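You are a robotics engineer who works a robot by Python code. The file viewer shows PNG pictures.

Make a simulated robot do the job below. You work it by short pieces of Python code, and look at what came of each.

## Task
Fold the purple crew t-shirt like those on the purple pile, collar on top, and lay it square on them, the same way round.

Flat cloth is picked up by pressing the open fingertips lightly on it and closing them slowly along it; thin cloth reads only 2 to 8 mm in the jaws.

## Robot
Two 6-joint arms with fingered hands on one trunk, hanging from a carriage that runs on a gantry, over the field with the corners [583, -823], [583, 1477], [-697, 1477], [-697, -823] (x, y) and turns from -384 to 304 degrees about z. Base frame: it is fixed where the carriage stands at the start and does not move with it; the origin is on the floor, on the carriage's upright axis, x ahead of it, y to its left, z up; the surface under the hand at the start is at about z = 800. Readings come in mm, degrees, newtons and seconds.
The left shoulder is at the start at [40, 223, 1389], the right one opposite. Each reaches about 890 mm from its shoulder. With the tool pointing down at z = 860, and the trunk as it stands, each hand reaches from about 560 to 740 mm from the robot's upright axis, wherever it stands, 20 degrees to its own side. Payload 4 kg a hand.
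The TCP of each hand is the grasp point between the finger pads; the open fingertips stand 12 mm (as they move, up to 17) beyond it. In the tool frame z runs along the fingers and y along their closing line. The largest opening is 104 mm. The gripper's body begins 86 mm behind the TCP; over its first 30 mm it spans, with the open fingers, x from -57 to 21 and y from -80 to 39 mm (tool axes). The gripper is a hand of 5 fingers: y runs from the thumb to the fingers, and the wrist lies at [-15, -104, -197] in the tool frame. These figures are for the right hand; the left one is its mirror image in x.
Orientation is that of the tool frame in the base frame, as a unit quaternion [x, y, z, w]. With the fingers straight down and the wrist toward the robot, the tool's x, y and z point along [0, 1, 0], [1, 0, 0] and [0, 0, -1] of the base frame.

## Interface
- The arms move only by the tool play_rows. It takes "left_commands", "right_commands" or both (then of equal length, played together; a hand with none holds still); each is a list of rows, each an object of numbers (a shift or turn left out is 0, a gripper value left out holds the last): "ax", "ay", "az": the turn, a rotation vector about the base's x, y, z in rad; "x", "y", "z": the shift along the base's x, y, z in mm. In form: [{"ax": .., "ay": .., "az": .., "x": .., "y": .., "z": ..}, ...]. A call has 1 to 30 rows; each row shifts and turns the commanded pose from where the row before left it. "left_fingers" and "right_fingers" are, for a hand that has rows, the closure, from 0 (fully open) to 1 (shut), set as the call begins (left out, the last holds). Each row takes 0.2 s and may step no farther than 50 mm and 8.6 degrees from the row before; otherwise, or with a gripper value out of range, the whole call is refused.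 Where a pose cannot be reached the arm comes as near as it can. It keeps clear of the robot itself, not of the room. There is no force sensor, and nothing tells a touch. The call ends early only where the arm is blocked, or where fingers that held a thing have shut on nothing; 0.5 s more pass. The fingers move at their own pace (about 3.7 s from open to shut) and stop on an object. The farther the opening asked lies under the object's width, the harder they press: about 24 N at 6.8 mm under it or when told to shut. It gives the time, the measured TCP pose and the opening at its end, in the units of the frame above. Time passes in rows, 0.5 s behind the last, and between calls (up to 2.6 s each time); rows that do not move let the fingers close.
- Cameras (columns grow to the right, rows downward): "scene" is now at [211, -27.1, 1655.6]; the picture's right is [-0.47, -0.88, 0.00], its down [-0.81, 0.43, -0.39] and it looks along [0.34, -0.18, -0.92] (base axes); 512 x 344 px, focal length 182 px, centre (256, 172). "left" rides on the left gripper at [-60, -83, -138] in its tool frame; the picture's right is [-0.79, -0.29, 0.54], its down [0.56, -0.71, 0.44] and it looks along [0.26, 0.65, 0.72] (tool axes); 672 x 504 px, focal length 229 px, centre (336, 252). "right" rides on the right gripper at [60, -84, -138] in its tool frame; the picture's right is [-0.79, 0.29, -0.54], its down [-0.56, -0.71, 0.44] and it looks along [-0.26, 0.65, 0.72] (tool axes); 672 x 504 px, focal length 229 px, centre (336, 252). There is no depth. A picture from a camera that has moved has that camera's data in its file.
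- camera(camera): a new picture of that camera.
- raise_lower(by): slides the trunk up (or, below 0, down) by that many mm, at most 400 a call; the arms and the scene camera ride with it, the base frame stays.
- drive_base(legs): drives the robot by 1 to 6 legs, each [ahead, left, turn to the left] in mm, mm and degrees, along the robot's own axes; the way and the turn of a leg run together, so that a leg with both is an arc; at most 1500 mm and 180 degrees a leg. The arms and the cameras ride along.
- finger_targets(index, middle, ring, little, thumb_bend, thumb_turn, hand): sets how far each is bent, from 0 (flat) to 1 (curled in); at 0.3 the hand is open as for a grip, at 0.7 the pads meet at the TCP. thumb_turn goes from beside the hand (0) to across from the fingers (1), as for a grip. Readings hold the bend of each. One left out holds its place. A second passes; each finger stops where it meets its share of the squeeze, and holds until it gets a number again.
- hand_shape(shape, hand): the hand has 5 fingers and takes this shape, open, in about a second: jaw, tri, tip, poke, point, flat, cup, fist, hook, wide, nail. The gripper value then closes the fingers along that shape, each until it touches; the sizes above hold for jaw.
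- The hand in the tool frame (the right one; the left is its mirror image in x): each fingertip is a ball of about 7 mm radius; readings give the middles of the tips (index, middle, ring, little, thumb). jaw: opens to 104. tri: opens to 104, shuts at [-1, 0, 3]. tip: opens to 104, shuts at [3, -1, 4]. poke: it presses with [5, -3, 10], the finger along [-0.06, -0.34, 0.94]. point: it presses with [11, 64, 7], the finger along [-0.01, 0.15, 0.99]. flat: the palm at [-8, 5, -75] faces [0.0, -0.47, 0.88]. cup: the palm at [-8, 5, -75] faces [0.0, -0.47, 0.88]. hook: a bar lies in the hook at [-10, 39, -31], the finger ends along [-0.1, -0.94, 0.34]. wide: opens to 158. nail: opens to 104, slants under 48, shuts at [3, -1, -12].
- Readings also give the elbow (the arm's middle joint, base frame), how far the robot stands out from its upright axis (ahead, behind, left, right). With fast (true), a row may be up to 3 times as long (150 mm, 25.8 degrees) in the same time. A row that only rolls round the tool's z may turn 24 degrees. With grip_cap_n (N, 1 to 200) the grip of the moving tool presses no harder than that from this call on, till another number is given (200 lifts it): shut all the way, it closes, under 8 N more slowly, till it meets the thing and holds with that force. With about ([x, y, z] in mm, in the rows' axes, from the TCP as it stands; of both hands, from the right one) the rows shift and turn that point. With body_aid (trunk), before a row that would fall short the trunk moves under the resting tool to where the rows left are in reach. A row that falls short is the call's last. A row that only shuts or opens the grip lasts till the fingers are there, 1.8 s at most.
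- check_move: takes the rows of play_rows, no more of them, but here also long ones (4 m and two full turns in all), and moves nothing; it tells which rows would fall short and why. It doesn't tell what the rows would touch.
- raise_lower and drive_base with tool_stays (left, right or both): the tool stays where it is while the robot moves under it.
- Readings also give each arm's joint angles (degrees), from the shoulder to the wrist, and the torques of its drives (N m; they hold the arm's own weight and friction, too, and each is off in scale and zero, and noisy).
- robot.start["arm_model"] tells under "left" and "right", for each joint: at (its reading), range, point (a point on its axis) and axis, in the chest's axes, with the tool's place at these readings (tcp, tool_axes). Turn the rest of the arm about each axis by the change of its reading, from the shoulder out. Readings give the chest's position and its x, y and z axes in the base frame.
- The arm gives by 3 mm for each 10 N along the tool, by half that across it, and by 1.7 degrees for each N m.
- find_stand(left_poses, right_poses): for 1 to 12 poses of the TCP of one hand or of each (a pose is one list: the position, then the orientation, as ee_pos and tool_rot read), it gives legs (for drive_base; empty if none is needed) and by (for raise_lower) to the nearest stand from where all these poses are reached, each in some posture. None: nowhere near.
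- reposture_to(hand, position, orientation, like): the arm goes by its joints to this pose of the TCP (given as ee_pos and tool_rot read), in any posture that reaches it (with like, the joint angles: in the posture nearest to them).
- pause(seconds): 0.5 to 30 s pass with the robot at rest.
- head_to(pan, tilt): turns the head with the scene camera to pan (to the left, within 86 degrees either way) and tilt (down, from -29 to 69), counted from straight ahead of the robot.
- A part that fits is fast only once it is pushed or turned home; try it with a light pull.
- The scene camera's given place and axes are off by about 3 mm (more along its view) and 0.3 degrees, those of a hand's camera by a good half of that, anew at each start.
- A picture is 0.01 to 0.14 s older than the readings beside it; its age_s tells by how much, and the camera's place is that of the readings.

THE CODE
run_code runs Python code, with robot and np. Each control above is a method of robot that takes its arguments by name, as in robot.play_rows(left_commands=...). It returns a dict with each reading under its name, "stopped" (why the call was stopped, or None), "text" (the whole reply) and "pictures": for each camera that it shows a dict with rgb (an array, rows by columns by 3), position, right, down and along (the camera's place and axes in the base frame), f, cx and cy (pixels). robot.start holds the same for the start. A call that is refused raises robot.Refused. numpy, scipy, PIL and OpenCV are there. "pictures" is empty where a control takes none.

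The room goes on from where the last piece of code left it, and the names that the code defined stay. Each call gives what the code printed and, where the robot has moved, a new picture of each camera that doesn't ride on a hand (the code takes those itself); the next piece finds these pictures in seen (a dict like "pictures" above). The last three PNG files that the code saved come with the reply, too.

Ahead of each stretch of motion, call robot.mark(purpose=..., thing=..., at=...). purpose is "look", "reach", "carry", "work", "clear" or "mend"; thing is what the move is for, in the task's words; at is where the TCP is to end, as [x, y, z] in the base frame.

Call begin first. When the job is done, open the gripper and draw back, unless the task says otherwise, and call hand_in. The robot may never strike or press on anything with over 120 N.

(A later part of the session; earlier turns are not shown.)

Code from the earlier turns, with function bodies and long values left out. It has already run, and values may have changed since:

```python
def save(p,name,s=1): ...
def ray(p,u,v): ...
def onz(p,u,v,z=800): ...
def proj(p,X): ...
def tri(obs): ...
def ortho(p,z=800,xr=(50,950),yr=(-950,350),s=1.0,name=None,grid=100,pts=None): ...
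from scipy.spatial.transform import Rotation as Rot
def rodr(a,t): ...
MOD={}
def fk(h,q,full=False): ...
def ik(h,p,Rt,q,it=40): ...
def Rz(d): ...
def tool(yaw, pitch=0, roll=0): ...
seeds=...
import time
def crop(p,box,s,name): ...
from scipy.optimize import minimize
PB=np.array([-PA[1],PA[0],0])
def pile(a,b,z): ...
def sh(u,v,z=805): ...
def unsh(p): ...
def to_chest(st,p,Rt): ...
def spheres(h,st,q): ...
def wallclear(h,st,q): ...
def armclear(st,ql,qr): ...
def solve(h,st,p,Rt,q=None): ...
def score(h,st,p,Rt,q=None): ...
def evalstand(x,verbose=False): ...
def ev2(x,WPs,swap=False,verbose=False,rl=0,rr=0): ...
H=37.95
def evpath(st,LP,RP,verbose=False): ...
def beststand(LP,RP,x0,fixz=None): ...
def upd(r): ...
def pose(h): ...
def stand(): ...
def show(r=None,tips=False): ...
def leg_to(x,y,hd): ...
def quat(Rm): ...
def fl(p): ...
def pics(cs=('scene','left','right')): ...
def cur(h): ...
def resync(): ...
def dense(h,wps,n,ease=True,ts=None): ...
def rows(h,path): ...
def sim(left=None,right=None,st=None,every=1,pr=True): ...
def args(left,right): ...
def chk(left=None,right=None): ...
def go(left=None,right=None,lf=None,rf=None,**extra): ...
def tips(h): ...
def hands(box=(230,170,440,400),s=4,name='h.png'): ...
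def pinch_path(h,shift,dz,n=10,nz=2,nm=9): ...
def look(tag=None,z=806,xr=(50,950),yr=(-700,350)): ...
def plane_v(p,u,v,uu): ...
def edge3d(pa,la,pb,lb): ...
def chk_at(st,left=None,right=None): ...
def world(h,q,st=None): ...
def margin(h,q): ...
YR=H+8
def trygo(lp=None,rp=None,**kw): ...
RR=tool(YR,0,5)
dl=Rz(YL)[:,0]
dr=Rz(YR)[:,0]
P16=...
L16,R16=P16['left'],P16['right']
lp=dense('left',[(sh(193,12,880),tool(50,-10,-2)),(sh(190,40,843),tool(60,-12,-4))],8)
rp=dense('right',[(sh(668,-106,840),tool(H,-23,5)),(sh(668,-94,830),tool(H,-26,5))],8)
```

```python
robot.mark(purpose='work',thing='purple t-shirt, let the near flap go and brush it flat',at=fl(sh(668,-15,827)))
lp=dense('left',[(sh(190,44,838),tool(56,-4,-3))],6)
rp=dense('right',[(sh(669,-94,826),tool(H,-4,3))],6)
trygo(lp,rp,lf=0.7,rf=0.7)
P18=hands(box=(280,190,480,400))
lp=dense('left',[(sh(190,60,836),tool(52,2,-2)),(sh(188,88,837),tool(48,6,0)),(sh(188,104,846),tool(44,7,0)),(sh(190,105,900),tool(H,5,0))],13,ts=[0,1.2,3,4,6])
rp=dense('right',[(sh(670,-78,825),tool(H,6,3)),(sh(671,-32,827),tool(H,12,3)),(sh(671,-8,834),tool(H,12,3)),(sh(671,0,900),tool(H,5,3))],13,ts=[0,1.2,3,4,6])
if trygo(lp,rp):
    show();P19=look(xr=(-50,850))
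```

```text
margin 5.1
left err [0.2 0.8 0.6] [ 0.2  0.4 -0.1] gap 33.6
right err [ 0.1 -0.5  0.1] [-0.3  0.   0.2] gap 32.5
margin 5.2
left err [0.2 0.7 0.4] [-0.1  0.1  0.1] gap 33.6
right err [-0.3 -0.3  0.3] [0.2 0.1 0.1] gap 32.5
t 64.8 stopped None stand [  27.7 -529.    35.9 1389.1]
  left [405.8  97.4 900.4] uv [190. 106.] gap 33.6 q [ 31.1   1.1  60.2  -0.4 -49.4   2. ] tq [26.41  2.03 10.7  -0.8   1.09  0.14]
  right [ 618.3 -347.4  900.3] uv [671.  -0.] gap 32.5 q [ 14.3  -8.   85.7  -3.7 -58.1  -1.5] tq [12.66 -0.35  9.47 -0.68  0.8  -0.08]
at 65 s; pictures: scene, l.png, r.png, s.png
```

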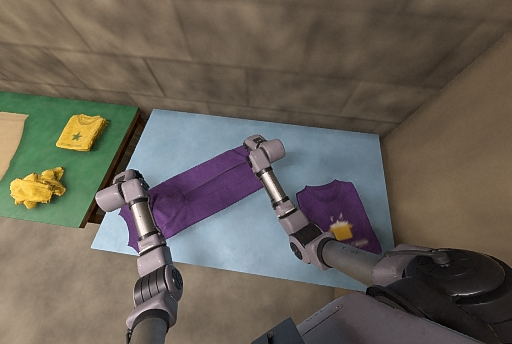

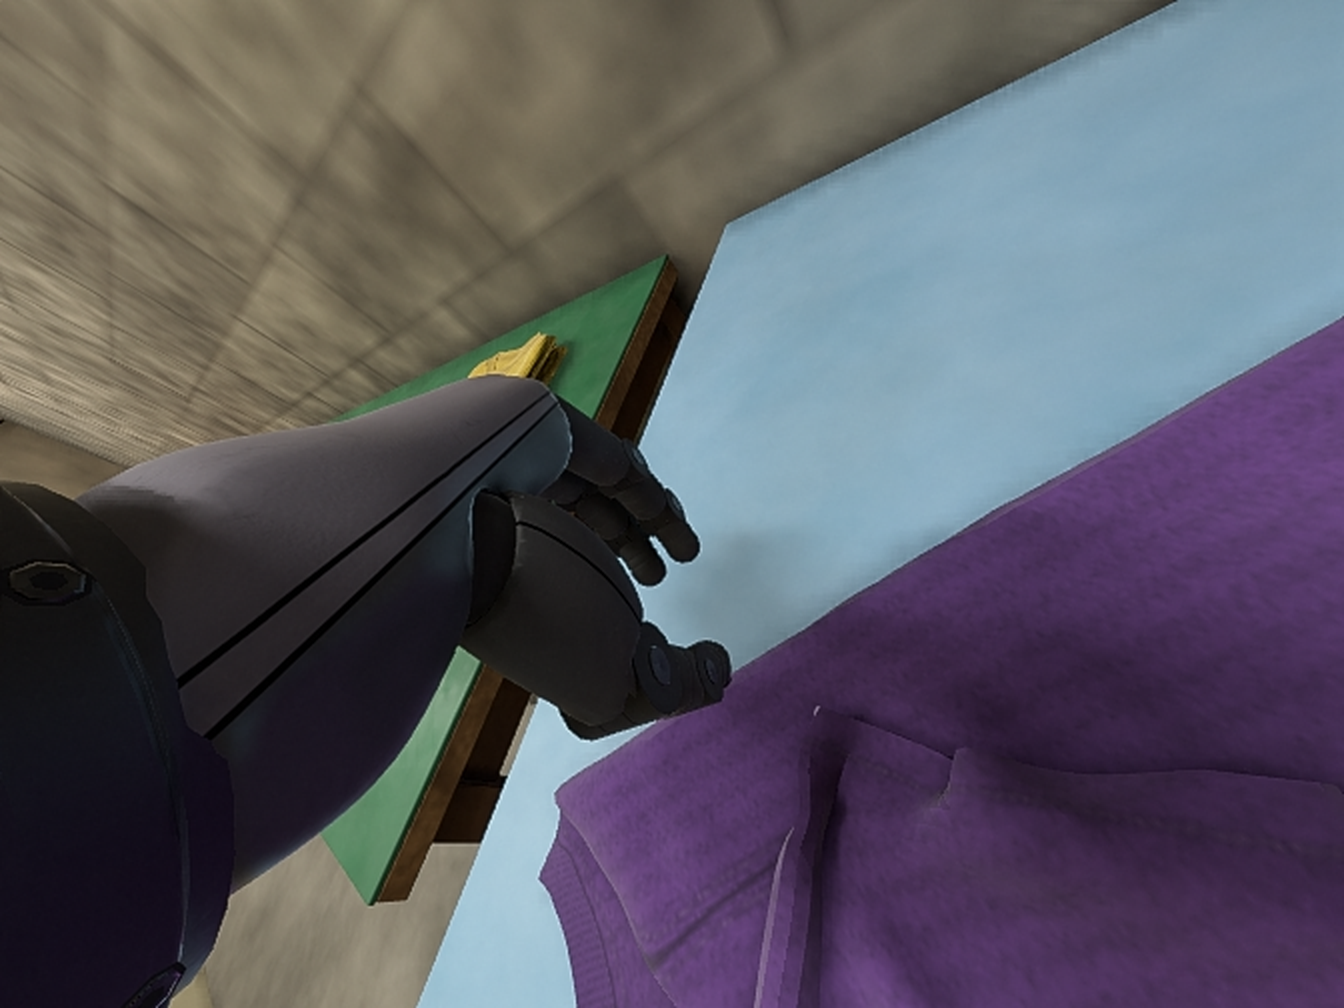

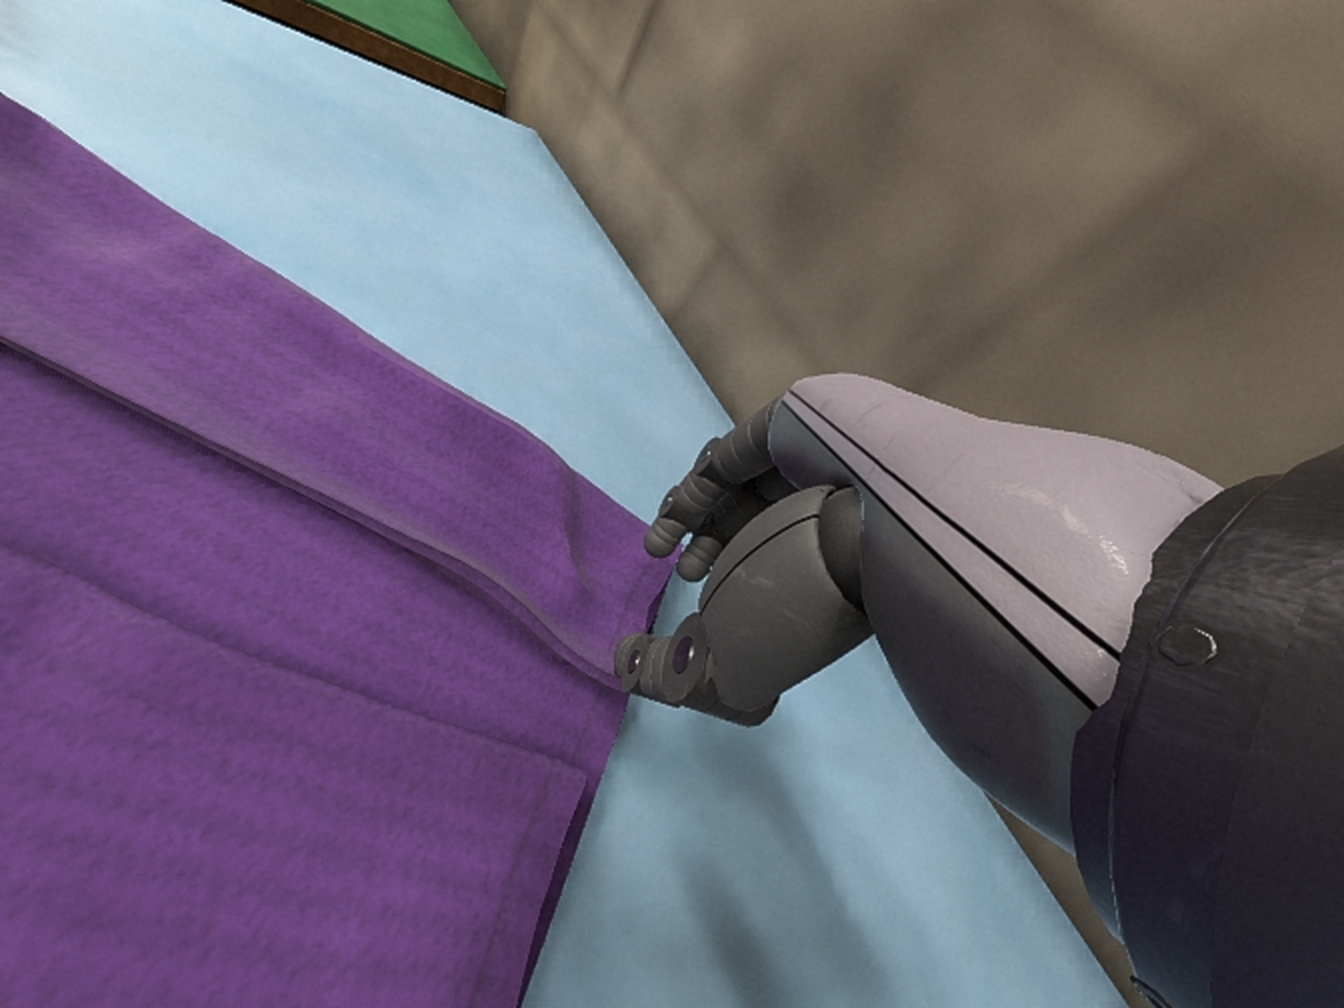

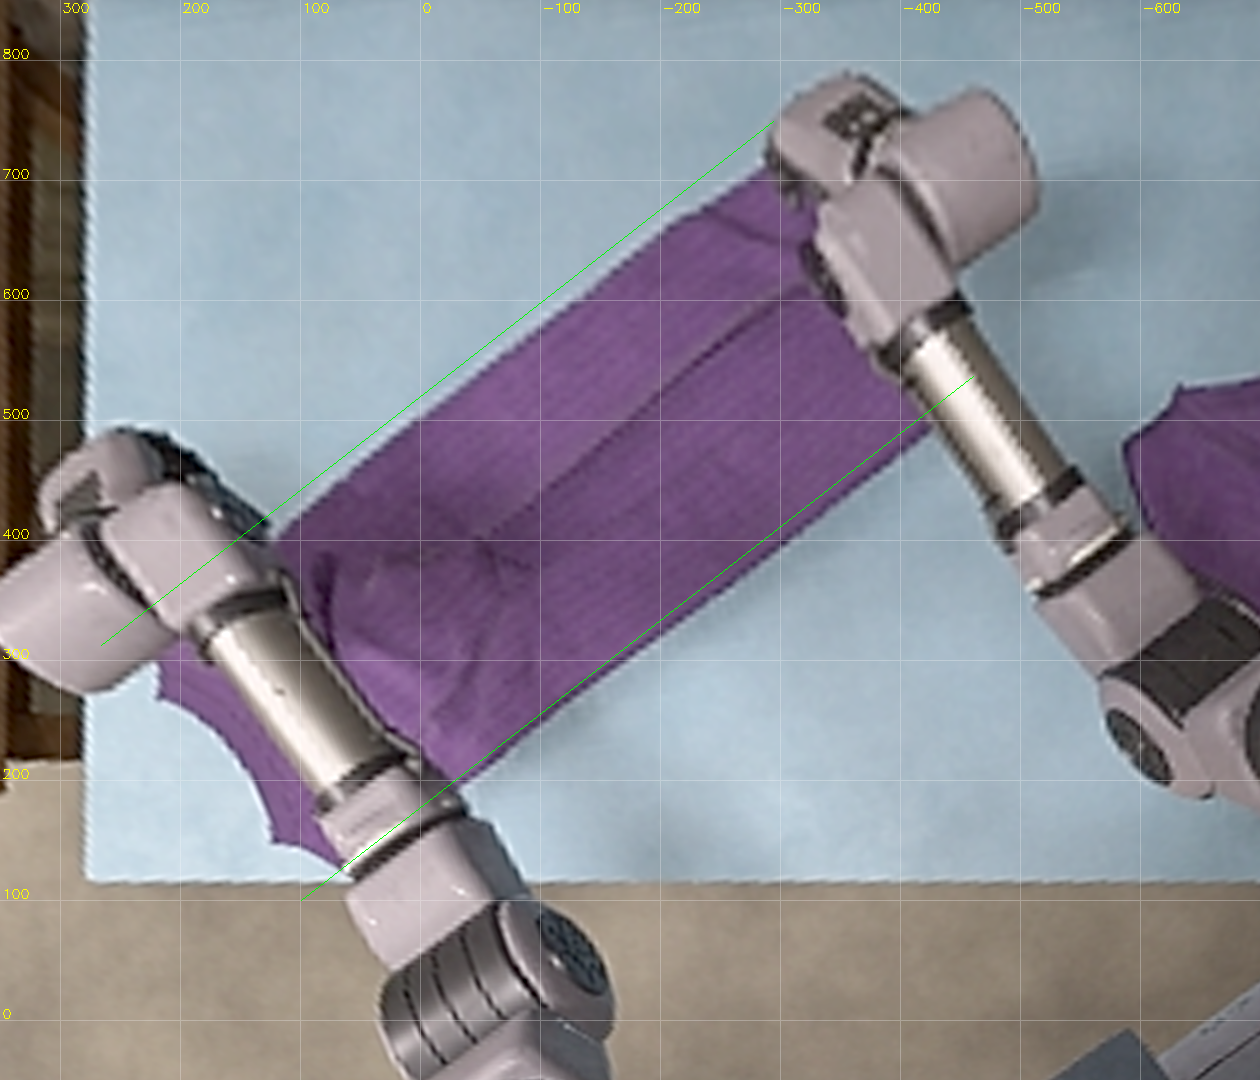

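```python
def ev3(st,yl,yr,rl,rr,WPs,verbose=False,bl=108,br=-108):
    sc=[];ql=qr=None
    for (a,z,pit) in WPs:
        Rp=Rot.from_rotvec(-np.radians(pit)*PB).as_matrix()
        sl,ql=score('left',st,pile(a,bl,z),Rp@tool(21.5+yl,0,rl),ql)
        sr,qr=score('right',st,pile(a,br,z),Rp@tool(21.5+yr,0,rr),qr)
        row=[sl,sr,wallclear('right',st,qr)/3,armclear(st,ql,qr)/3,-ql[4]-3,-qr[4]-3]
        sc+=row
        if verbose: print('   ',np.round(row,1),ql.round(0),qr.round(0))
    sc+=[(st[1]+823)/2,(1540-st[3])/2]
    if verbose: print('   ',np.round(st))
    return min(sc)
t0=time.time()
for WPs in ([(-150,850,0),(-230,845,0)],[(-150,850,0),(0,1020,0),(170,1190,5)]):
  for yl,yr,rl,rr in [(-30,0,-8,0),(-45,0,-8,0),(-45,15,-8,0),(-60,0,-12,0),(-90,0,-5,0)]:
    mk=lambda x:[x[0]*100,x[1]*100,x[2]*20,1389+x[3]*100]
    x0=np.array([-3,-7,-0.5,0.])
    r=minimize(lambda x:-ev3(mk(x),yl,yr,rl,rr,WPs),x0,method='Nelder-Mead',options=dict(maxfev=220,initial_simplex=np.vstack([x0,x0+0.5*np.eye(4)])))
    print('score',yl,yr,rl,rr,round(-r.fun,1));ev3(mk(r.x),yl,yr,rl,rr,WPs,True)
print(time.time()-t0)
```

```text
score -30 0 -8 0 -4.3
    [-4.2 -4.3 -4.2 37.8 48.2 46.9] [-11. -13. 100. -10. -51.   9.] [ 22. -23.  57.  -3. -50. -35.]
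    [-2.4 -0.2 -4.2 15.5 42.2 55. ] [-21. -23. 104. -17. -45.   3.] [  9. -23.  78.   1. -58. -42.]
    [-250. -758.  -18. 1417.]
score -45 0 -8 0 -3.9
    [-3.9  5.3 12.5 43.7 48.4 31.9] [  0. -13.  88.  -3. -51.  -3.] [ 46. -17.  19.  13. -35. -42.]
    [-0.2 -3.9  2.7 30.8 44.6 51. ] [ -9. -23.  93. -11. -48.  -6.] [ 23. -15.  59.  11. -54. -44.]
    [-294. -677.  -21. 1429.]
score -45 15 -8 0 -4.6
    [-2.2  5.2 -0.3 48.  66.7 58.6] [  9. -12.  96.   3. -70. -11.] [ 40. -16.  49.  12. -62. -44.]
    [-0.2 -3.1 -4.6 27.8 65.5 70.3] [ -2. -23. 105.  -6. -69. -16.] [ 24. -15.  75.  13. -73. -46.]
    [-335. -744.  -12. 1338.]
score -60 0 -12 0 -0.6
    [-0.6 -0.6 12.6 47.2 54.4 37.9] [ -2. -11.  94.   7. -57. -11.] [ 47. -17.  21.  17. -41. -51.]
    [-0.2  0.1  2.7 36.7 50.7 55.7] [-10. -23.  98.  -2. -54. -16.] [ 27. -14.  56.  16. -59. -53.]
    [-260. -606.  -29. 1418.]
score -90 0 -5 0 -0.2
    [-0.2  3.4 12.5 39.1 68.3 48.4] [  1. -11.  95.  17. -71. -42.] [ 38. -16.  40.  15. -51. -49.]
    [-0.2  1.   2.7 33.5 65.8 60.4] [ -7. -23.  99.   7. -69. -47.] [ 23. -12.  65.  17. -63. -52.]
    [-243. -597.  -28. 1408.]
score -30 0 -8 0 -7.1
    [-0.2 -6.1 -7.1 24.3 41.6 46.6] [ -8. -23.  88. -10. -45.  -9.] [  9. -14.  74.   2. -50. -27.]
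    [-6.7 -7.1 -7.1 31.6 71.7 61.5] [ 16. -15.  95.  -4. -75.  -4.] [ 34. -20.  65.  -6. -65. -17.]
    [19.8 -7.1 -7.1 39.1 77.6 53. ] [ 48.  -3.  73.   5. -81.  -1.] [ 70. -20.  27.  -3. -56.  -5.]
    [-217. -766.   -3. 1453.]
score -45 0 -8 0 -4.5
    [-4.1 -3.5 -4.5 26.2 58.4 56.2] [ -5. -23.  96.  -1. -61. -29.] [  7. -13.  87.   2. -59. -25.]
    [-4.5 -2.4 -4.5 30.8 83.7 70.7] [ 23. -15.  96.   5. -87. -17.] [ 35. -18.  74.  -5. -74. -16.]
    [19.3 -4.5 -4.5 45.6 83.3 57.3] [ 58.  -4.  66.  15. -86. -15.] [ 75. -17.  27.  -1. -60.  -5.]
    [-2.210e+02 -7.600e+02 -1.000e+00  1.404e+03]
score -45 15 -8 0 -6.2
    [-5.9 -6.1 -6.2 27.3 65.1 70.2] [ -9. -23. 108.  -2. -68. -28.] [  9. -14.  93.  10. -73. -42.]
    [-0.1 -2.9 -6.2 35.5 91.9 81.1] [ 22. -13. 106.   6. -95. -14.] [ 38. -20.  76.   3. -84. -31.]
    [19.9 -6.1 -6.2 52.8 92.1 64.2] [ 57.   0.  76.  17. -95. -12.] [ 78. -18.  28.  10. -67. -21.]
    [-205. -763.   -4. 1366.]
score -60 0 -12 0 -2.4
    [-2.4 -2.3  4.6 26.2 74.4 64.4] [ -2. -23. 102.   8. -77. -38.] [  7. -12.  94.   4. -67. -27.]
    [ 4.9 -1.7  4.6 35.9 95.9 78. ] [ 27. -12.  99.  18. -99. -22.] [ 36. -18.  79.  -4. -81. -19.]
    [19.5 -2.4  4.6 50.2 92.5 63.8] [ 64.  -0.  63.  27. -95. -23.] [ 74. -18.  35.   0. -67.  -7.]
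    [-211. -732.   -3. 1366.]
score -90 0 -5 0 -1.1
    [-1.1 -1.1 -0.6 26.  92.5 68.2] [  7. -23.  98.  13. -95. -65.] [  5. -12. 100.   2. -71. -23.]
    [  5.1   2.5  -0.6  37.7 106.9  82.3] [  38.  -12.   88.   27. -110.  -49.] [ 37. -16.  84.  -5. -85. -16.]
    [-0.7 -1.  -0.6 42.9 80.5 47.3] [ 95.  -2.   4.  34. -84. -66.] [ 95. -15.   2.   6. -50.  -7.]
    [-2.16e+02 -7.50e+02  1.00e+00  1.34e+03]
33.79382514953613
at 65 s; pictures: none, as the robot has not moved
```

```python
seeds['left'][0]=[40,-5,60,0,-60,0];seeds['right'][0]=[40,-5,60,0,-60,0]
t0=time.time()
for WPs in ([(-150,850,10),(-220,845,0)],[(-150,850,10),(0,1020,20),(160,1180,35)]):
  for yl,yr,rl,rr in [(-30,0,-6,0),(-45,0,-6,0),(-45,20,-6,0)]:
    mk=lambda x:[x[0]*100,x[1]*100,x[2]*20,1389+x[3]*100]
    best=None
    for x0 in ([-4.3,-7,-0.5,-2.0],[-3.3,-6.9,-0.3,-1.0]):
        x0=np.array(x0)
        r=minimize(lambda x:-ev3(mk(x),yl,yr,rl,rr,WPs),x0,method='Nelder-Mead',options=dict(maxfev=200,initial_simplex=np.vstack([x0,x0+0.3*np.eye(4)])))
        if best is None or r.fun<best.fun: best=r
    print('score',yl,yr,rl,rr,round(-best.fun,1));ev3(mk(best.x),yl,yr,rl,rr,WPs,True)
print(time.time()-t0)
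```

```text
score -30 0 -6 0 -4.3
    [-4.3  2.6 -4.3 34.4 55.  33.7] [ 37. -20.  66. -17. -58.   2.] [ 68.  -9.  13.  16. -37. -26.]
    [-3.2 14.3 -4.3 33.4 68.6 62.4] [ 31. -23.  77. -17. -72.   2.] [ 50.  -9.  51.   6. -65. -20.]
    [-491. -758.   -3. 1226.]
score -45 0 -6 0 -3.2
    [ 8.9 -2.5  7.  43.6 49.6 26.3] [ -2.  -7.  99.  -9. -53.   2.] [ 52. -23.  14.  19. -29. -47.]
    [-3.2 -3.2  0.4 43.2 58.3 50.4] [ -6. -13. 105.  -7. -61.   0.] [ 35. -23.  46.   3. -53. -40.]
    [-339. -707.  -26. 1368.]
score -45 20 -6 0 -6.4
    [-6.4 -2.3 -1.1 46.7 72.5 51.9] [ 26. -17.  93. -12. -76.  -9.] [ 70. -12.  17.  32. -55. -58.]
    [-0.3 11.3 -5.5 37.  82.8 75.4] [ 22. -23. 100. -13. -86.  -8.] [ 55. -12.  48.  21. -78. -48.]
    [-430. -687.  -15. 1195.]
score -30 0 -6 0 -8.8
    [-8.8 -8.8 -8.8 22.  50.1 54.1] [  0. -23.  99. -19. -53. -11.] [ 18. -16.  81.   5. -57. -28.]
    [-7.   1.2 -8.8 27.5 64.3 51.8] [ 25. -17.  96. -15. -67.  -8.] [ 44. -20.  65.   3. -55. -20.]
    [17.3 -8.8 -8.8 37.8 54.3 26.6] [ 52.  -6.  73.  -9. -57.  -8.] [ 73. -19.  27.   3. -30.  -9.]
    [-305. -771.   -5. 1327.]
score -45 0 -6 0 -5.0
    [-2.  -5.  -5.  25.7 51.1 49.2] [ -1. -23.  96.  -6. -54. -27.] [ 15. -14.  79.   8. -52. -30.]
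    [-5.  -1.1 -5.  31.8 65.9 49.7] [ 22. -15.  97.  -4. -69. -24.] [ 38. -19.  68.   4. -53. -23.]
    [18.4 -5.  -5.  44.2 58.6 23.9] [ 48.  -5.  77.   2. -62. -26.] [ 70. -19.  27.   6. -27. -13.]
    [-286. -760.   -5. 1368.]
score -45 20 -6 0 -5.3
    [-5.3 -5.  -5.3 28.3 57.6 66.6] [ -6. -23. 109.  -8. -61. -28.] [ 17. -14.  86.  19. -70. -52.]
    [-3.2  0.3 -5.3 36.6 74.7 64.7] [ 20. -14. 109.  -5. -78. -22.] [ 41. -19.  72.  17. -68. -45.]
    [22.  -5.3 -5.3 50.3 68.4 36.1] [ 46.  -1.  89.   2. -71. -23.] [ 76. -19.  26.  28. -39. -46.]
    [-262. -759.   -8. 1332.]
40.91749715805054
at 65 s; pictures: none, as the robot has not moved
```

```python
S19=P19['scene'];save(S19,'s.png',3)
TR={h:MOD[h]['rng'].copy() for h in MOD} if 'TR' not in globals() else TR
for h in MOD:
    MOD[h]['rng']=TR[h].copy();MOD[h]['rng'][1,0]=-70;MOD[h]['rng'][4]=[-140,140]
def margin(h,q):
    r=TR[h];m=np.minimum(q-r[:,0],r[:,1]-q)
    m[2]=min((q[2]-8)/2,144-q[2]);m[1]*=2
    return min(m.min(),2*(q[1]-np.interp(q[0],[-40,-25,-10,10,20,30,45,60],[-9,-10.5,-11,-11,-12,-15,-21,-23])))
def score(h,st,p,Rt,q=None):
    q,e=solve(h,st,p,Rt,q)
    return (margin(h,q) if e<1 else min(margin(h,q),-3)-e/3),q
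def spheres(h,st,q):
    p,Ro,pts,axs=fk(h,q,True);Rc=Rz(st[2]);o=np.array([st[0],st[1],st[3]])
    s=1 if h=='right' else -1
    L_=[(pts[1],72),((pts[1]+pts[2])/2,70),(pts[2],80),(pts[3],60),((pts[3]+pts[4])/2,50),(pts[4],56),(pts[5],50)]
    for t,r in [([60*s,-84,-138],28),([-18*s,-20,-110],48),([-18*s,25,-60],42),([-5*s,0,-10],25),([-50*s,25,-25],15)]:
        L_.append((p+Ro@np.array(t,float),r))
    return np.array([Rc@a+o for a,r in L_]),np.array([r for a,r in L_])
t0=time.time()
for WPs in ([(-150,850,10),(-175,845,0)],):
  for yl,yr,rl,rr in [(-30,0,-6,0),(-45,0,-6,0),(-45,15,-6,0),(-70,0,-6,0),(-45,-15,-6,0)]:
    mk=lambda x:[x[0]*100,x[1]*100,x[2]*20,1389+x[3]*100]
    res=[]
    for x0 in ([-4.3,-7.2,-0.5,-2.0],[-3.3,-6.5,-1.2,-0.5]):
        x0=np.array(x0)
        r=minimize(lambda x:-ev3(mk(x),yl,yr,rl,rr,WPs),x0,method='Nelder-Mead',options=dict(maxfev=250,initial_simplex=np.vstack([x0,x0+0.3*np.eye(4)])))
        res.append(r)
    best=min(res,key=lambda r:r.fun)
    print('score',yl,yr,rl,rr,round(-best.fun,1));ev3(mk(best.x),yl,yr,rl,rr,WPs,True)
print(time.time()-t0)
```

```text
score -30 0 -6 0 2.6
    [ 2.6  3.3  5.2 34.4 64.6 36.3] [ 18. -10.  95. -15. -68.   7.] [ 61. -21.  20.  11. -39. -29.]
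    [ 4.1  2.6  5.2 34.3 75.1 42.3] [ 19. -10.  96. -10. -78.   9.] [ 65. -22.  13.   5. -45. -24.]
    [-428. -747.  -17. 1244.]
score -45 0 -6 0 7.9
    [ 7.9  8.4  7.9 42.5 73.  44.6] [ 26. -10.  93.  -4. -76. -10.] [ 61. -19.  29.  10. -48. -27.]
    [10.4  7.9  7.9 42.5 82.  51.6] [ 28.  -9.  93.   1. -85.  -5.] [ 64. -19.  24.   5. -55. -23.]
    [-445. -738.  -14. 1203.]
score -45 15 -6 0 3.2
    [19.4  3.3  3.2 47.5 92.6 62.3] [ 33.  -5. 106.  -1. -96.  -7.] [ 69. -21.  35.  18. -65. -39.]
    [ 10.8   3.2   3.2  47.5 101.2  67.7] [  35.   -4.  106.    5. -104.   -1.] [ 74. -21.  26.  15. -71. -35.]
    [-436. -753.  -17. 1091.]
score -70 0 -6 0 10.5
    [13.9 13.7 10.5 42.9 75.5 50.1] [ 48. -14.  64.  11. -78. -37.] [ 62.  -8.  35.  13. -53. -23.]
    [16.1 11.3 10.5 43.  81.8 57.9] [ 50. -14.  62.  17. -85. -32.] [ 65.  -8.  31.   9. -61. -21.]
    [-490. -731.   -4. 1170.]
score -45 -15 -6 0 11.9
    [11.9 11.9 12.6 36.6 86.1 57.9] [ 47. -15.  86.  -7. -89. -10.] [ 69. -17.  38.  -2. -61.  -2.]
    [14.1 12.  12.6 36.6 94.6 65.5] [ 48. -14.  85.  -1. -98.  -4.] [ 73. -17.  32.  -4. -69.  -2.]
    [-481. -724.  -10. 1058.]
15.916110515594482
at 65 s; pictures: s.png
```

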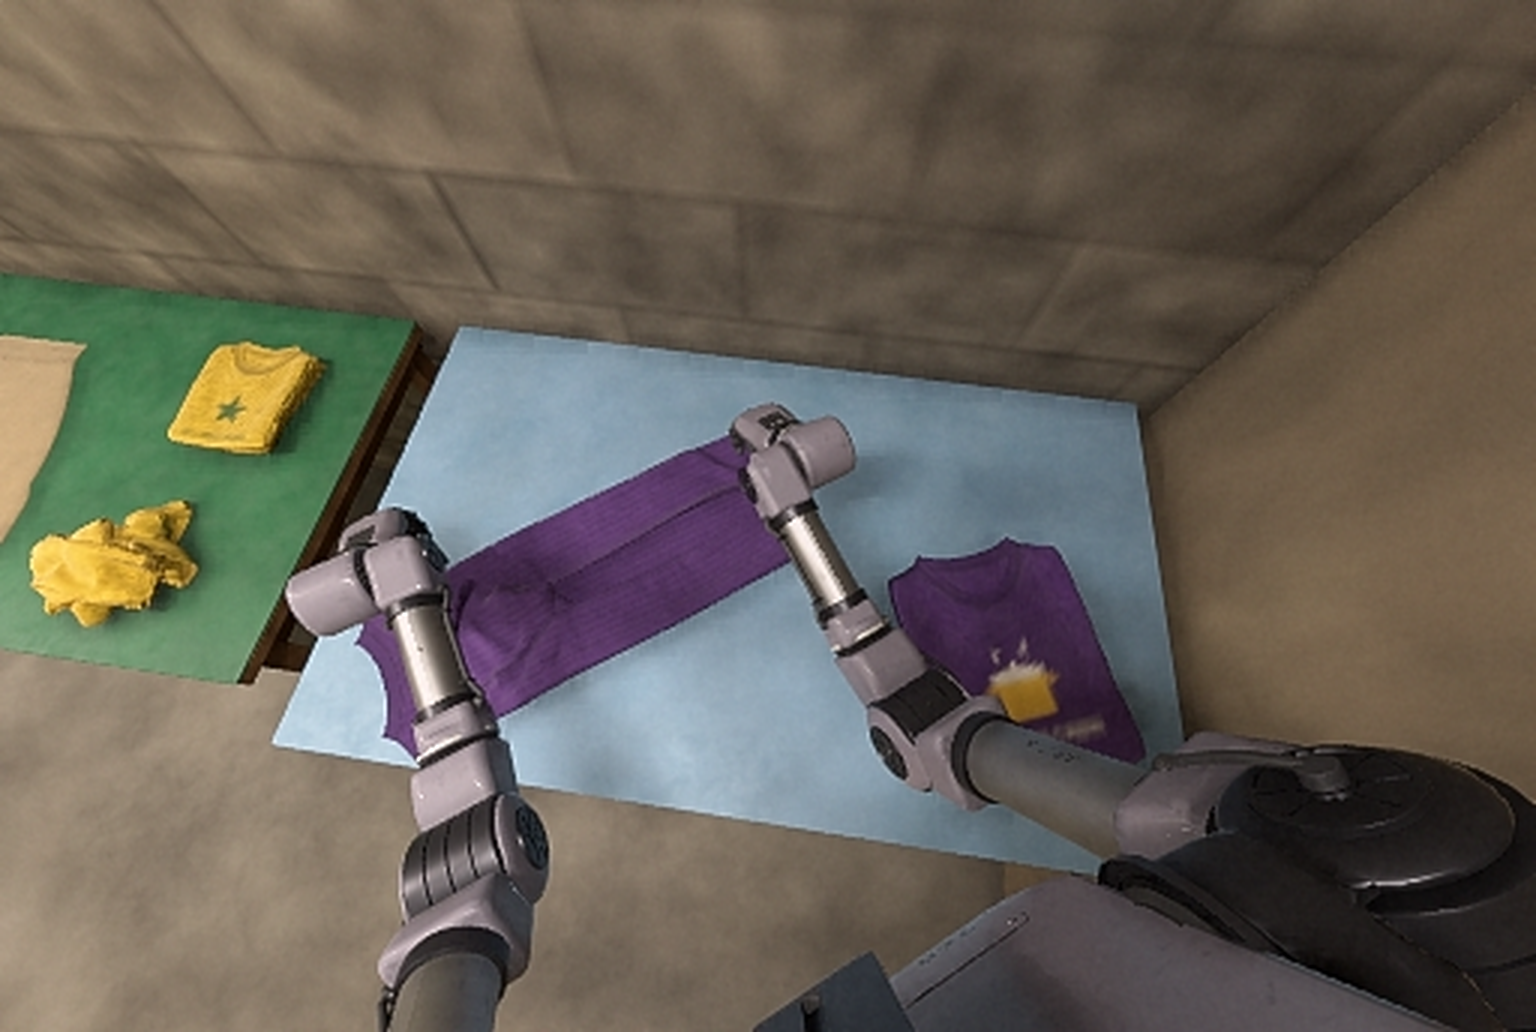

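```python
HU=-52.05
def tl(yaw,roll,pit=0,hd=HU):
    lat=np.array([-np.sin(np.radians(hd)),np.cos(np.radians(hd)),0]);fw=np.array([np.cos(np.radians(hd)),np.sin(np.radians(hd)),0])
    return Rot.from_rotvec(-np.radians(pit)*lat).as_matrix()@tool(hd+yaw,0,roll)
for yw,rl in ((30,5),(40,5),(45,5)):
  LP=[(sh(686,86,900),tl(-yw,-rl)),(sh(686,86,812),tl(-yw,-rl)),(sh(668,80,812),tl(-yw,-rl))]
  RP=[(sh(683,-124,900),tl(yw,rl)),(sh(683,-124,812),tl(yw,rl)),(sh(665,-118,812),tl(yw,rl))]
  c=sh(60,-19);print(yw,rl)
  s_=beststand(LP,RP,[c[0],c[1],HU,1389],1389);print(unsh([s_[0],s_[1],0]))
  s_=beststand(LP,RP,[c[0],c[1],HU,1300]);print(unsh([s_[0],s_[1],0]))
```

```text
30 5
stand [ 220.  141.  -53. 1389.] score 12.0
    [12.  12.  57.5 57.9 47. ] [ 34. -11.  60.  12. -63. -27.] [ 34. -11.  60.  12. -63. -28.] 126 310
    [12.  12.  37.2 37.6 47.1] [ 41.  -9.  32.  18. -42. -34.] [ 41.  -9.  32.  19. -43. -35.] 126 310
    [13.7 13.7 41.6 42.1 43. ] [ 34. -10.  43.  15. -47. -32.] [ 34. -10.  43.  16. -47. -33.] 142 317
[ 41.23002488 -14.34087507]
stand [ 166.  211.  -53. 1048.] score 22.8
    [22.8 22.8 85.5 85.7 47. ] [ 70. -10.  54.  13. -90. -15.] [ 70. -10.  54.  14. -91. -16.] 126 310
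    [22.9 22.8 77.9 78.1 47. ] [ 62. -10.  54.  12. -83. -18.] [ 62. -10.  54.  13. -83. -19.] 126 310
    [22.8 22.8 81.7 82.  43. ] [ 58. -11.  61.  11. -87. -17.] [ 58. -11.  61.  11. -87. -18.] 142 317
[-47.11911866 -13.50486345]
40 5
stand [ 230.  127.  -53. 1389.] score 14.1
    [14.1 14.1 63.4 63.9 43.1] [ 33.  -9.  62.  18. -68. -37.] [ 33.  -9.  63.  18. -69. -38.] 108 305
    [14.1 14.1 44.6 45.1 43.1] [ 39.  -8.  36.  25. -50. -46.] [ 39.  -8.  36.  25. -50. -47.] 108 305
    [15.2 15.3 48.4 48.9 39.2] [ 33.  -9.  46.  22. -53. -44.] [ 33.  -9.  46.  22. -54. -45.] 123 312
[ 58.18335693 -14.68208604]
stand [ 181.  191.  -52. 1123.] score 23.6
    [24.  23.6 86.  86.4 43.1] [ 61.  -9.  60.  18. -91. -26.] [ 61.  -9.  60.  19. -91. -27.] 108 305
    [23.6 23.6 76.2 76.5 43.1] [ 55.  -9.  55.  18. -81. -30.] [ 55.  -9.  55.  19. -82. -31.] 108 305
    [23.7 23.6 79.6 80.  39.1] [ 51. -10.  63.  17. -85. -29.] [ 51. -10.  63.  17. -85. -30.] 123 311
[-22.84017791 -14.15980169]
45 5
stand [ 236.  120.  -52. 1389.] score 14.9
    [14.9 14.9 66.5 66.9 41.1] [ 33.  -9.  64.  21. -71. -42.] [ 33.  -9.  64.  21. -72. -43.] 99 303
    [14.9 14.9 48.3 48.8 41.2] [ 39.  -7.  38.  27. -53. -52.] [ 39.  -7.  38.  27. -54. -52.] 99 303
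    [15.9 15.9 51.9 52.4 37.2] [ 33.  -8.  48.  24. -57. -49.] [ 33.  -8.  48.  25. -57. -50.] 115 309
[ 67.61250269 -14.83190097]
stand [ 207.  185.  -55. 1170.] score 22.6
    [22.8 24.1 87.2 85.9 41.1] [ 53.  -8.  68.  20. -92. -30.] [ 56.  -9.  61.  21. -91. -34.] 99 303
    [26.3 22.6 76.2 74.9 41.1] [ 48.  -8.  61.  20. -81. -34.] [ 52.  -9.  53.  22. -80. -39.] 99 303
    [23.5 22.8 79.  78.4 37.1] [ 44.  -9.  67.  19. -84. -33.] [ 47. -10.  61.  20. -83. -38.] 114 309
[-1.26092019  2.63256504]
at 65 s; pictures: none, as the robot has not moved
```

```python
c=sh(52,-18);ST3=[c[0],c[1],HU,1389.1]
def as_now(st,p,Rm):
    s0=stand();Rd=Rz(s0[2]-st[2]);return Rd@(p-[st[0],st[1],st[3]])+[s0[0],s0[1],s0[3]],Rd@Rm
RL=tl(-35,-5);RR=tl(35,5)
lp=dense('left',[as_now(ST3,sh(680,88,900),RL)],9)
rp=dense('right',[as_now(ST3,sh(677,-126,900),RR)],9)
robot.mark(purpose='reach',thing='purple t-shirt, both hem corners',at=fl(sh(683,-124,813)))
if trygo(lp,rp,lf=0.55,rf=0.55):
    leg=leg_to(*ST3[:3]);print(leg)
    r=upd(robot.drive_base(legs=[leg]));resync();show()
    P20=look(xr=(-50,900))
```

```text
margin 6.5
left err [0.3 0.5 0.6] [ 0.3  0.  -0. ] gap 47.0
right err [-0.5  0.4  0.1] [ 0.1 -0.2  0.2] gap 47.0
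[112.53088306700145, 751.6101810240887, -87.98596576112402]
t 71.5 stopped None stand [ 231.1  133.1  -53.2 1389.1]
  left [ 692.5 -307.   900.2] uv [685.  83.] gap 47.0 q [ 31.9 -10.   63.8  14.8 -66.5 -32.6] tq [25.96 -3.43 11.19 -0.36  0.74  0.09]
  right [ 518.2 -432.3  900. ] uv [ 676. -132.] gap 47.0 q [ 31.1  -9.9  65.2  15.  -67.1 -32.8] tq [16.32 -2.43  9.2  -0.32  0.59 -0.06]
at 71 s; pictures: scene, l.png, r.png, s.png
```

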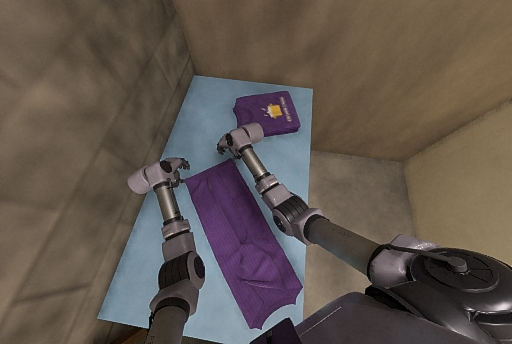

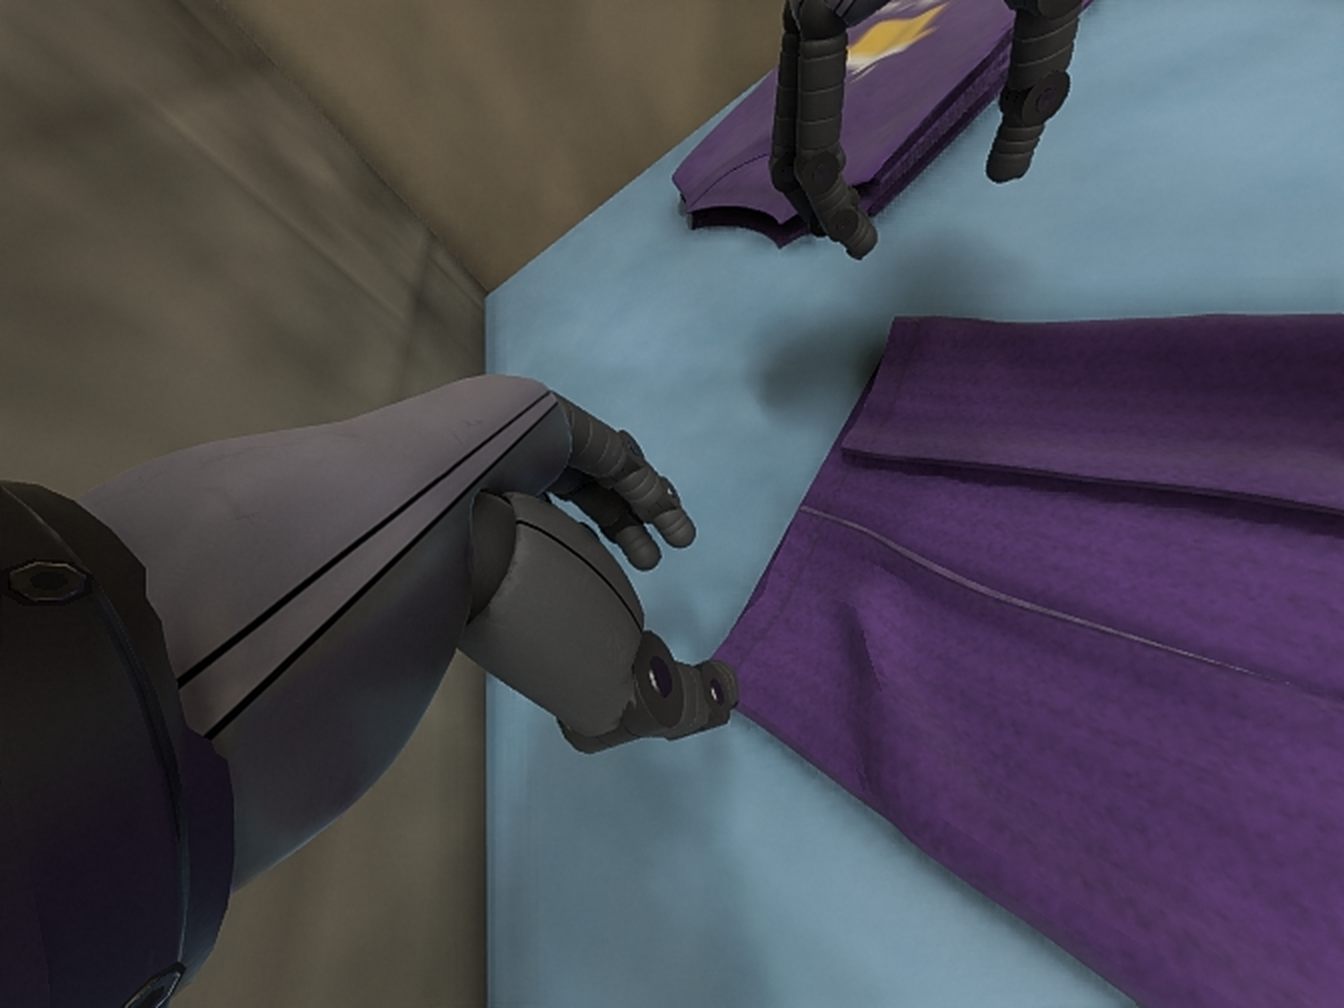

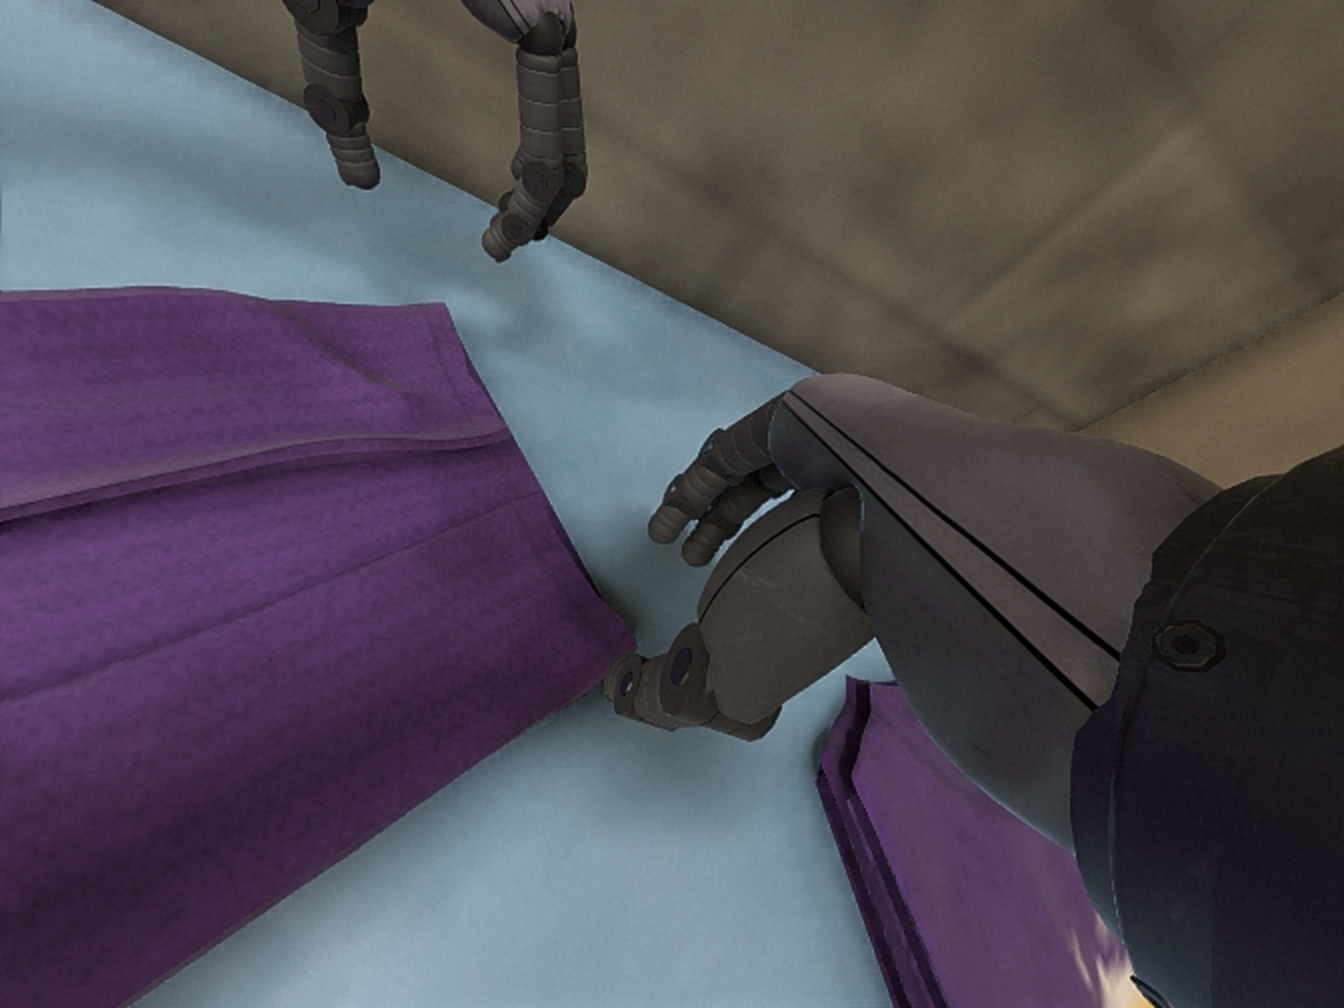

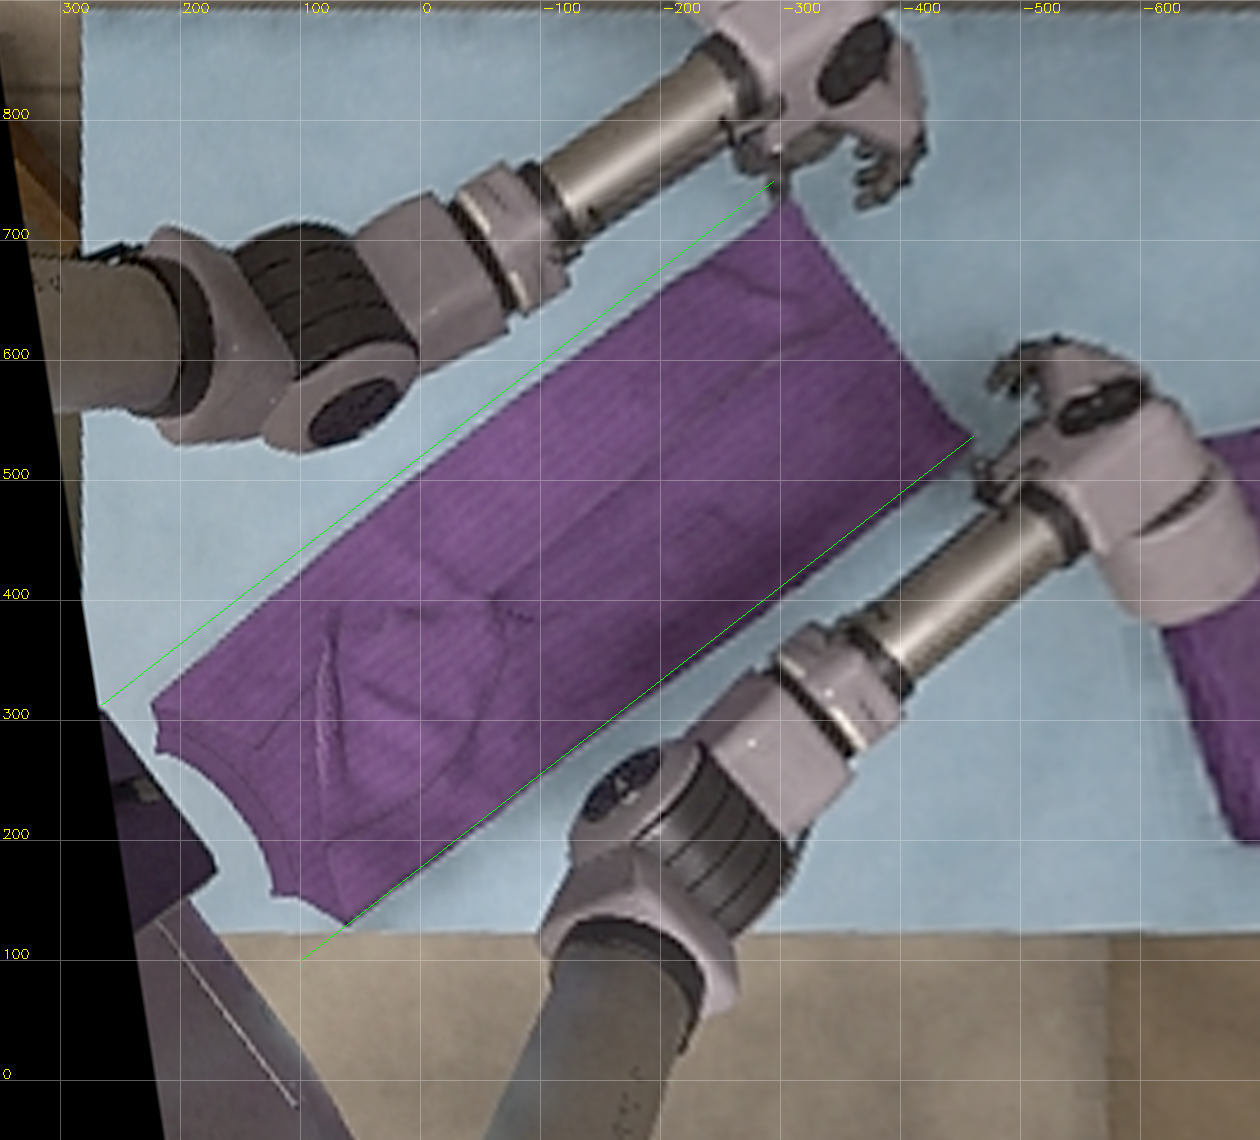

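```python
S20,L20,R20=P20['scene'],P20['left'],P20['right']
X,e=tri([(L20,895/2,317/2),(R20,636/2,638/2)]);print('near corner',unsh(X).round(0),X[2].round(0),e)
X,e=tri([(L20,843/2,448/2),(R20,538/2,493/2)]);print('near flap',unsh(X).round(0),X[2].round(0),e)
X,e=tri([(L20,800/2,508/2),(R20,510/2,432/2)]);print('far flap',unsh(X).round(0),X[2].round(0),e)
print('L',[unsh(onz(L20,u/2,v/2,808)).round(0) for u,v in [(718,655),(760,590),(740,712),(880,812),(1130,1005),(1340,315)]])
print('R',[unsh(onz(R20,u/2,v/2,808)).round(0) for u,v in [(443,303),(575,555),(600,597),(520,735),(130,1005)]])
print('floor corner',onz(S20,403,162,0),onz(S20,313,150,0),onz(S20,416,235,0))
print('wall corner bearing',[ (lambda d,p:(p[1]+(895-p[0])*d[1]/d[0]).round(0))(ray(p,u,v),p['position']) for p,u,v in [(S19,1340/3,255/3),(S19,1200/3,372/3),(R20,1150/2,395/2),(R20,1330/2,298/2)]])
ortho(S20,z=830,xr=(100,650),yr=(-1050,-500),s=2,name='o1.png',grid=50)
```

```text
near corner [ 702. -138.] 822.0 [array([-0.4, -0.1]), array([-0.5,  0.3])]
near flap [695. -41.] 819.0 [array([-1.2, -0.6]), array([-1.3,  0.6])]
far flap [701.   2.] 818.0 [array([-0.3, -0.2]), array([-0.4,  0.2])]
L [array([708.,  94.]), array([704.,  52.]), array([683., 112.]), array([613., 114.]), array([538., 119.]), array([ 530., -155.])]
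R [array([712., 116.]), array([703., -80.]), array([ 704., -109.]), array([ 635., -147.]), array([ 515., -148.])]
floor corner [-1006.60338434 -1068.66082465     0.        ] [ -105.86342461 -1069.52959921     0.        ] [-1.00915117e+03 -3.64394644e+02 -2.27373675e-13]
wall corner bearing [np.float64(-1079.0), np.float64(-1075.0), np.float64(-1075.0), np.float64(-1072.0)]
at 71 s; pictures: o1.png
```

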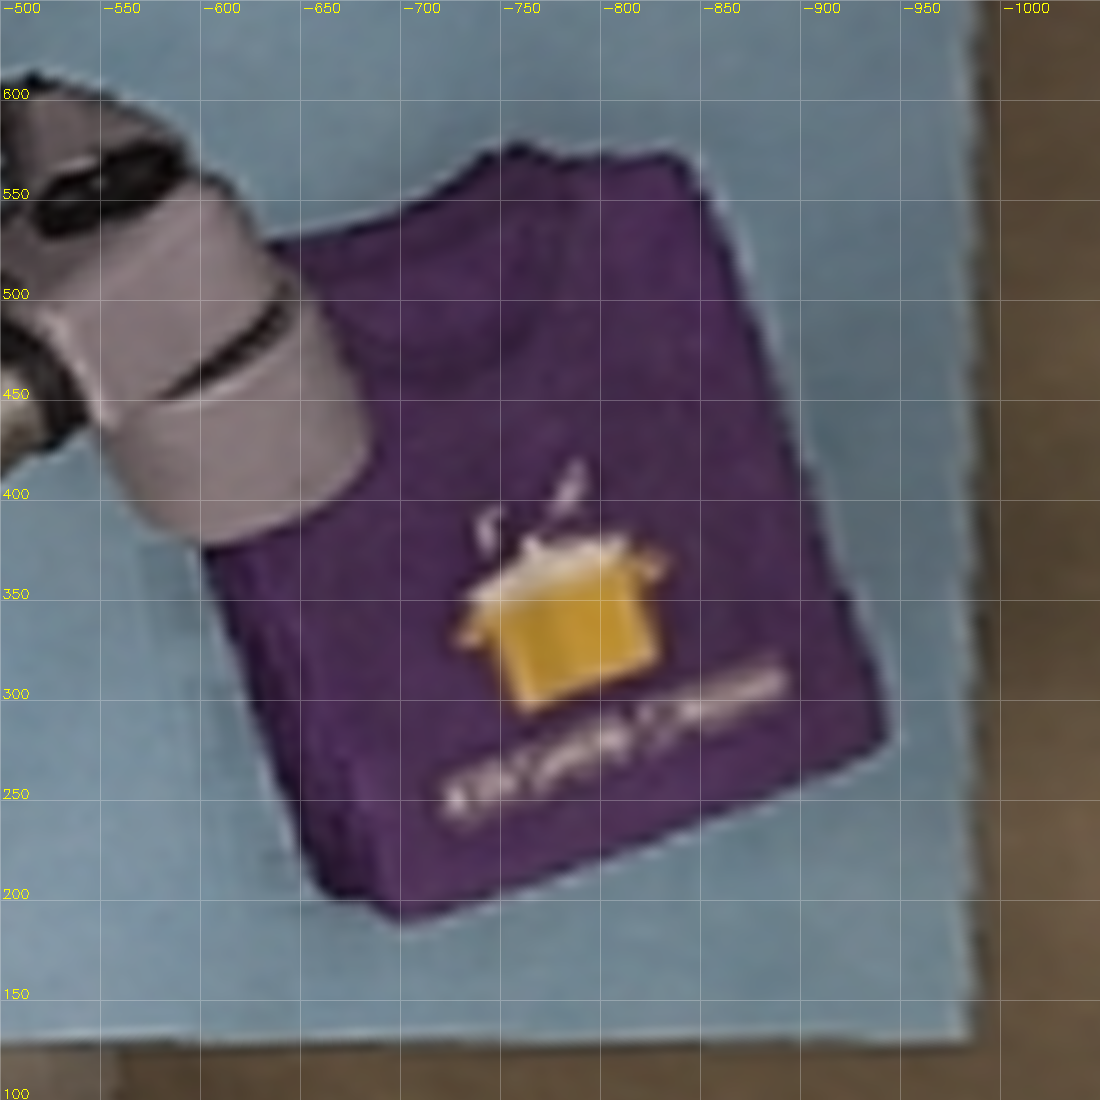

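```python
RL=tool(HU-35,-2.5,-5);RR=tool(HU+35,-2.5,5)
lp=dense('left',[(sh(687,83,850),RL),(sh(686,82,814),RL)],8)
rp=dense('right',[(sh(683,-116,850),RR),(sh(683,-114,814),RR)],8)
if trygo(lp,rp):
    show()
    for h in ('left','right'): print([(*unsh(t).round(0),t[2].round(1)) for t in tips(h)])
    P21=hands(box=(280,190,480,400))
```

```text
margin 11.2
left err [ 1.4 -0.5  1.7] [-0.2 -0.3  0. ] gap 45.8
right err [ 0.9 -0.3  0.9] [ 0.1 -0.4 -0.3] gap 44.9
t 74.2 stopped None stand [ 231.7  133.1  -53.2 1389.1]
  left [ 693.9 -309.   815.7] uv [687.  83.] gap 45.8 q [ 38.9  -8.9  36.7  17.7 -48.5 -36.8] tq [25.1  -2.51  8.53 -0.53  0.31  0.04]
  right [ 537.  -427.   814.9] uv [ 684. -114.] gap 44.9 q [ 41.3  -9.8  32.1  18.8 -47.2 -39. ] tq [16.02 -1.7   7.73 -0.51  0.39 -0.1 ]
[(np.float64(706.0), np.float64(59.0), np.float64(811.4)), (np.float64(718.0), np.float64(73.0), np.float64(810.1)), (np.float64(730.0), np.float64(89.0), np.float64(812.2)), (np.float64(742.0), np.float64(107.0), np.float64(822.5)), (np.float64(662.0), np.float64(101.0), np.float64(813.3))]
[(np.float64(703.0), np.float64(-90.0), np.float64(809.6)), (np.float64(714.0), np.float64(-103.0), np.float64(809.0)), (np.float64(726.0), np.float64(-120.0), np.float64(811.0)), (np.float64(738.0), np.float64(-137.0), np.float64(821.0)), (np.float64(658.0), np.float64(-131.0), np.float64(812.6))]
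at 74 s; pictures: scene, h.png
```

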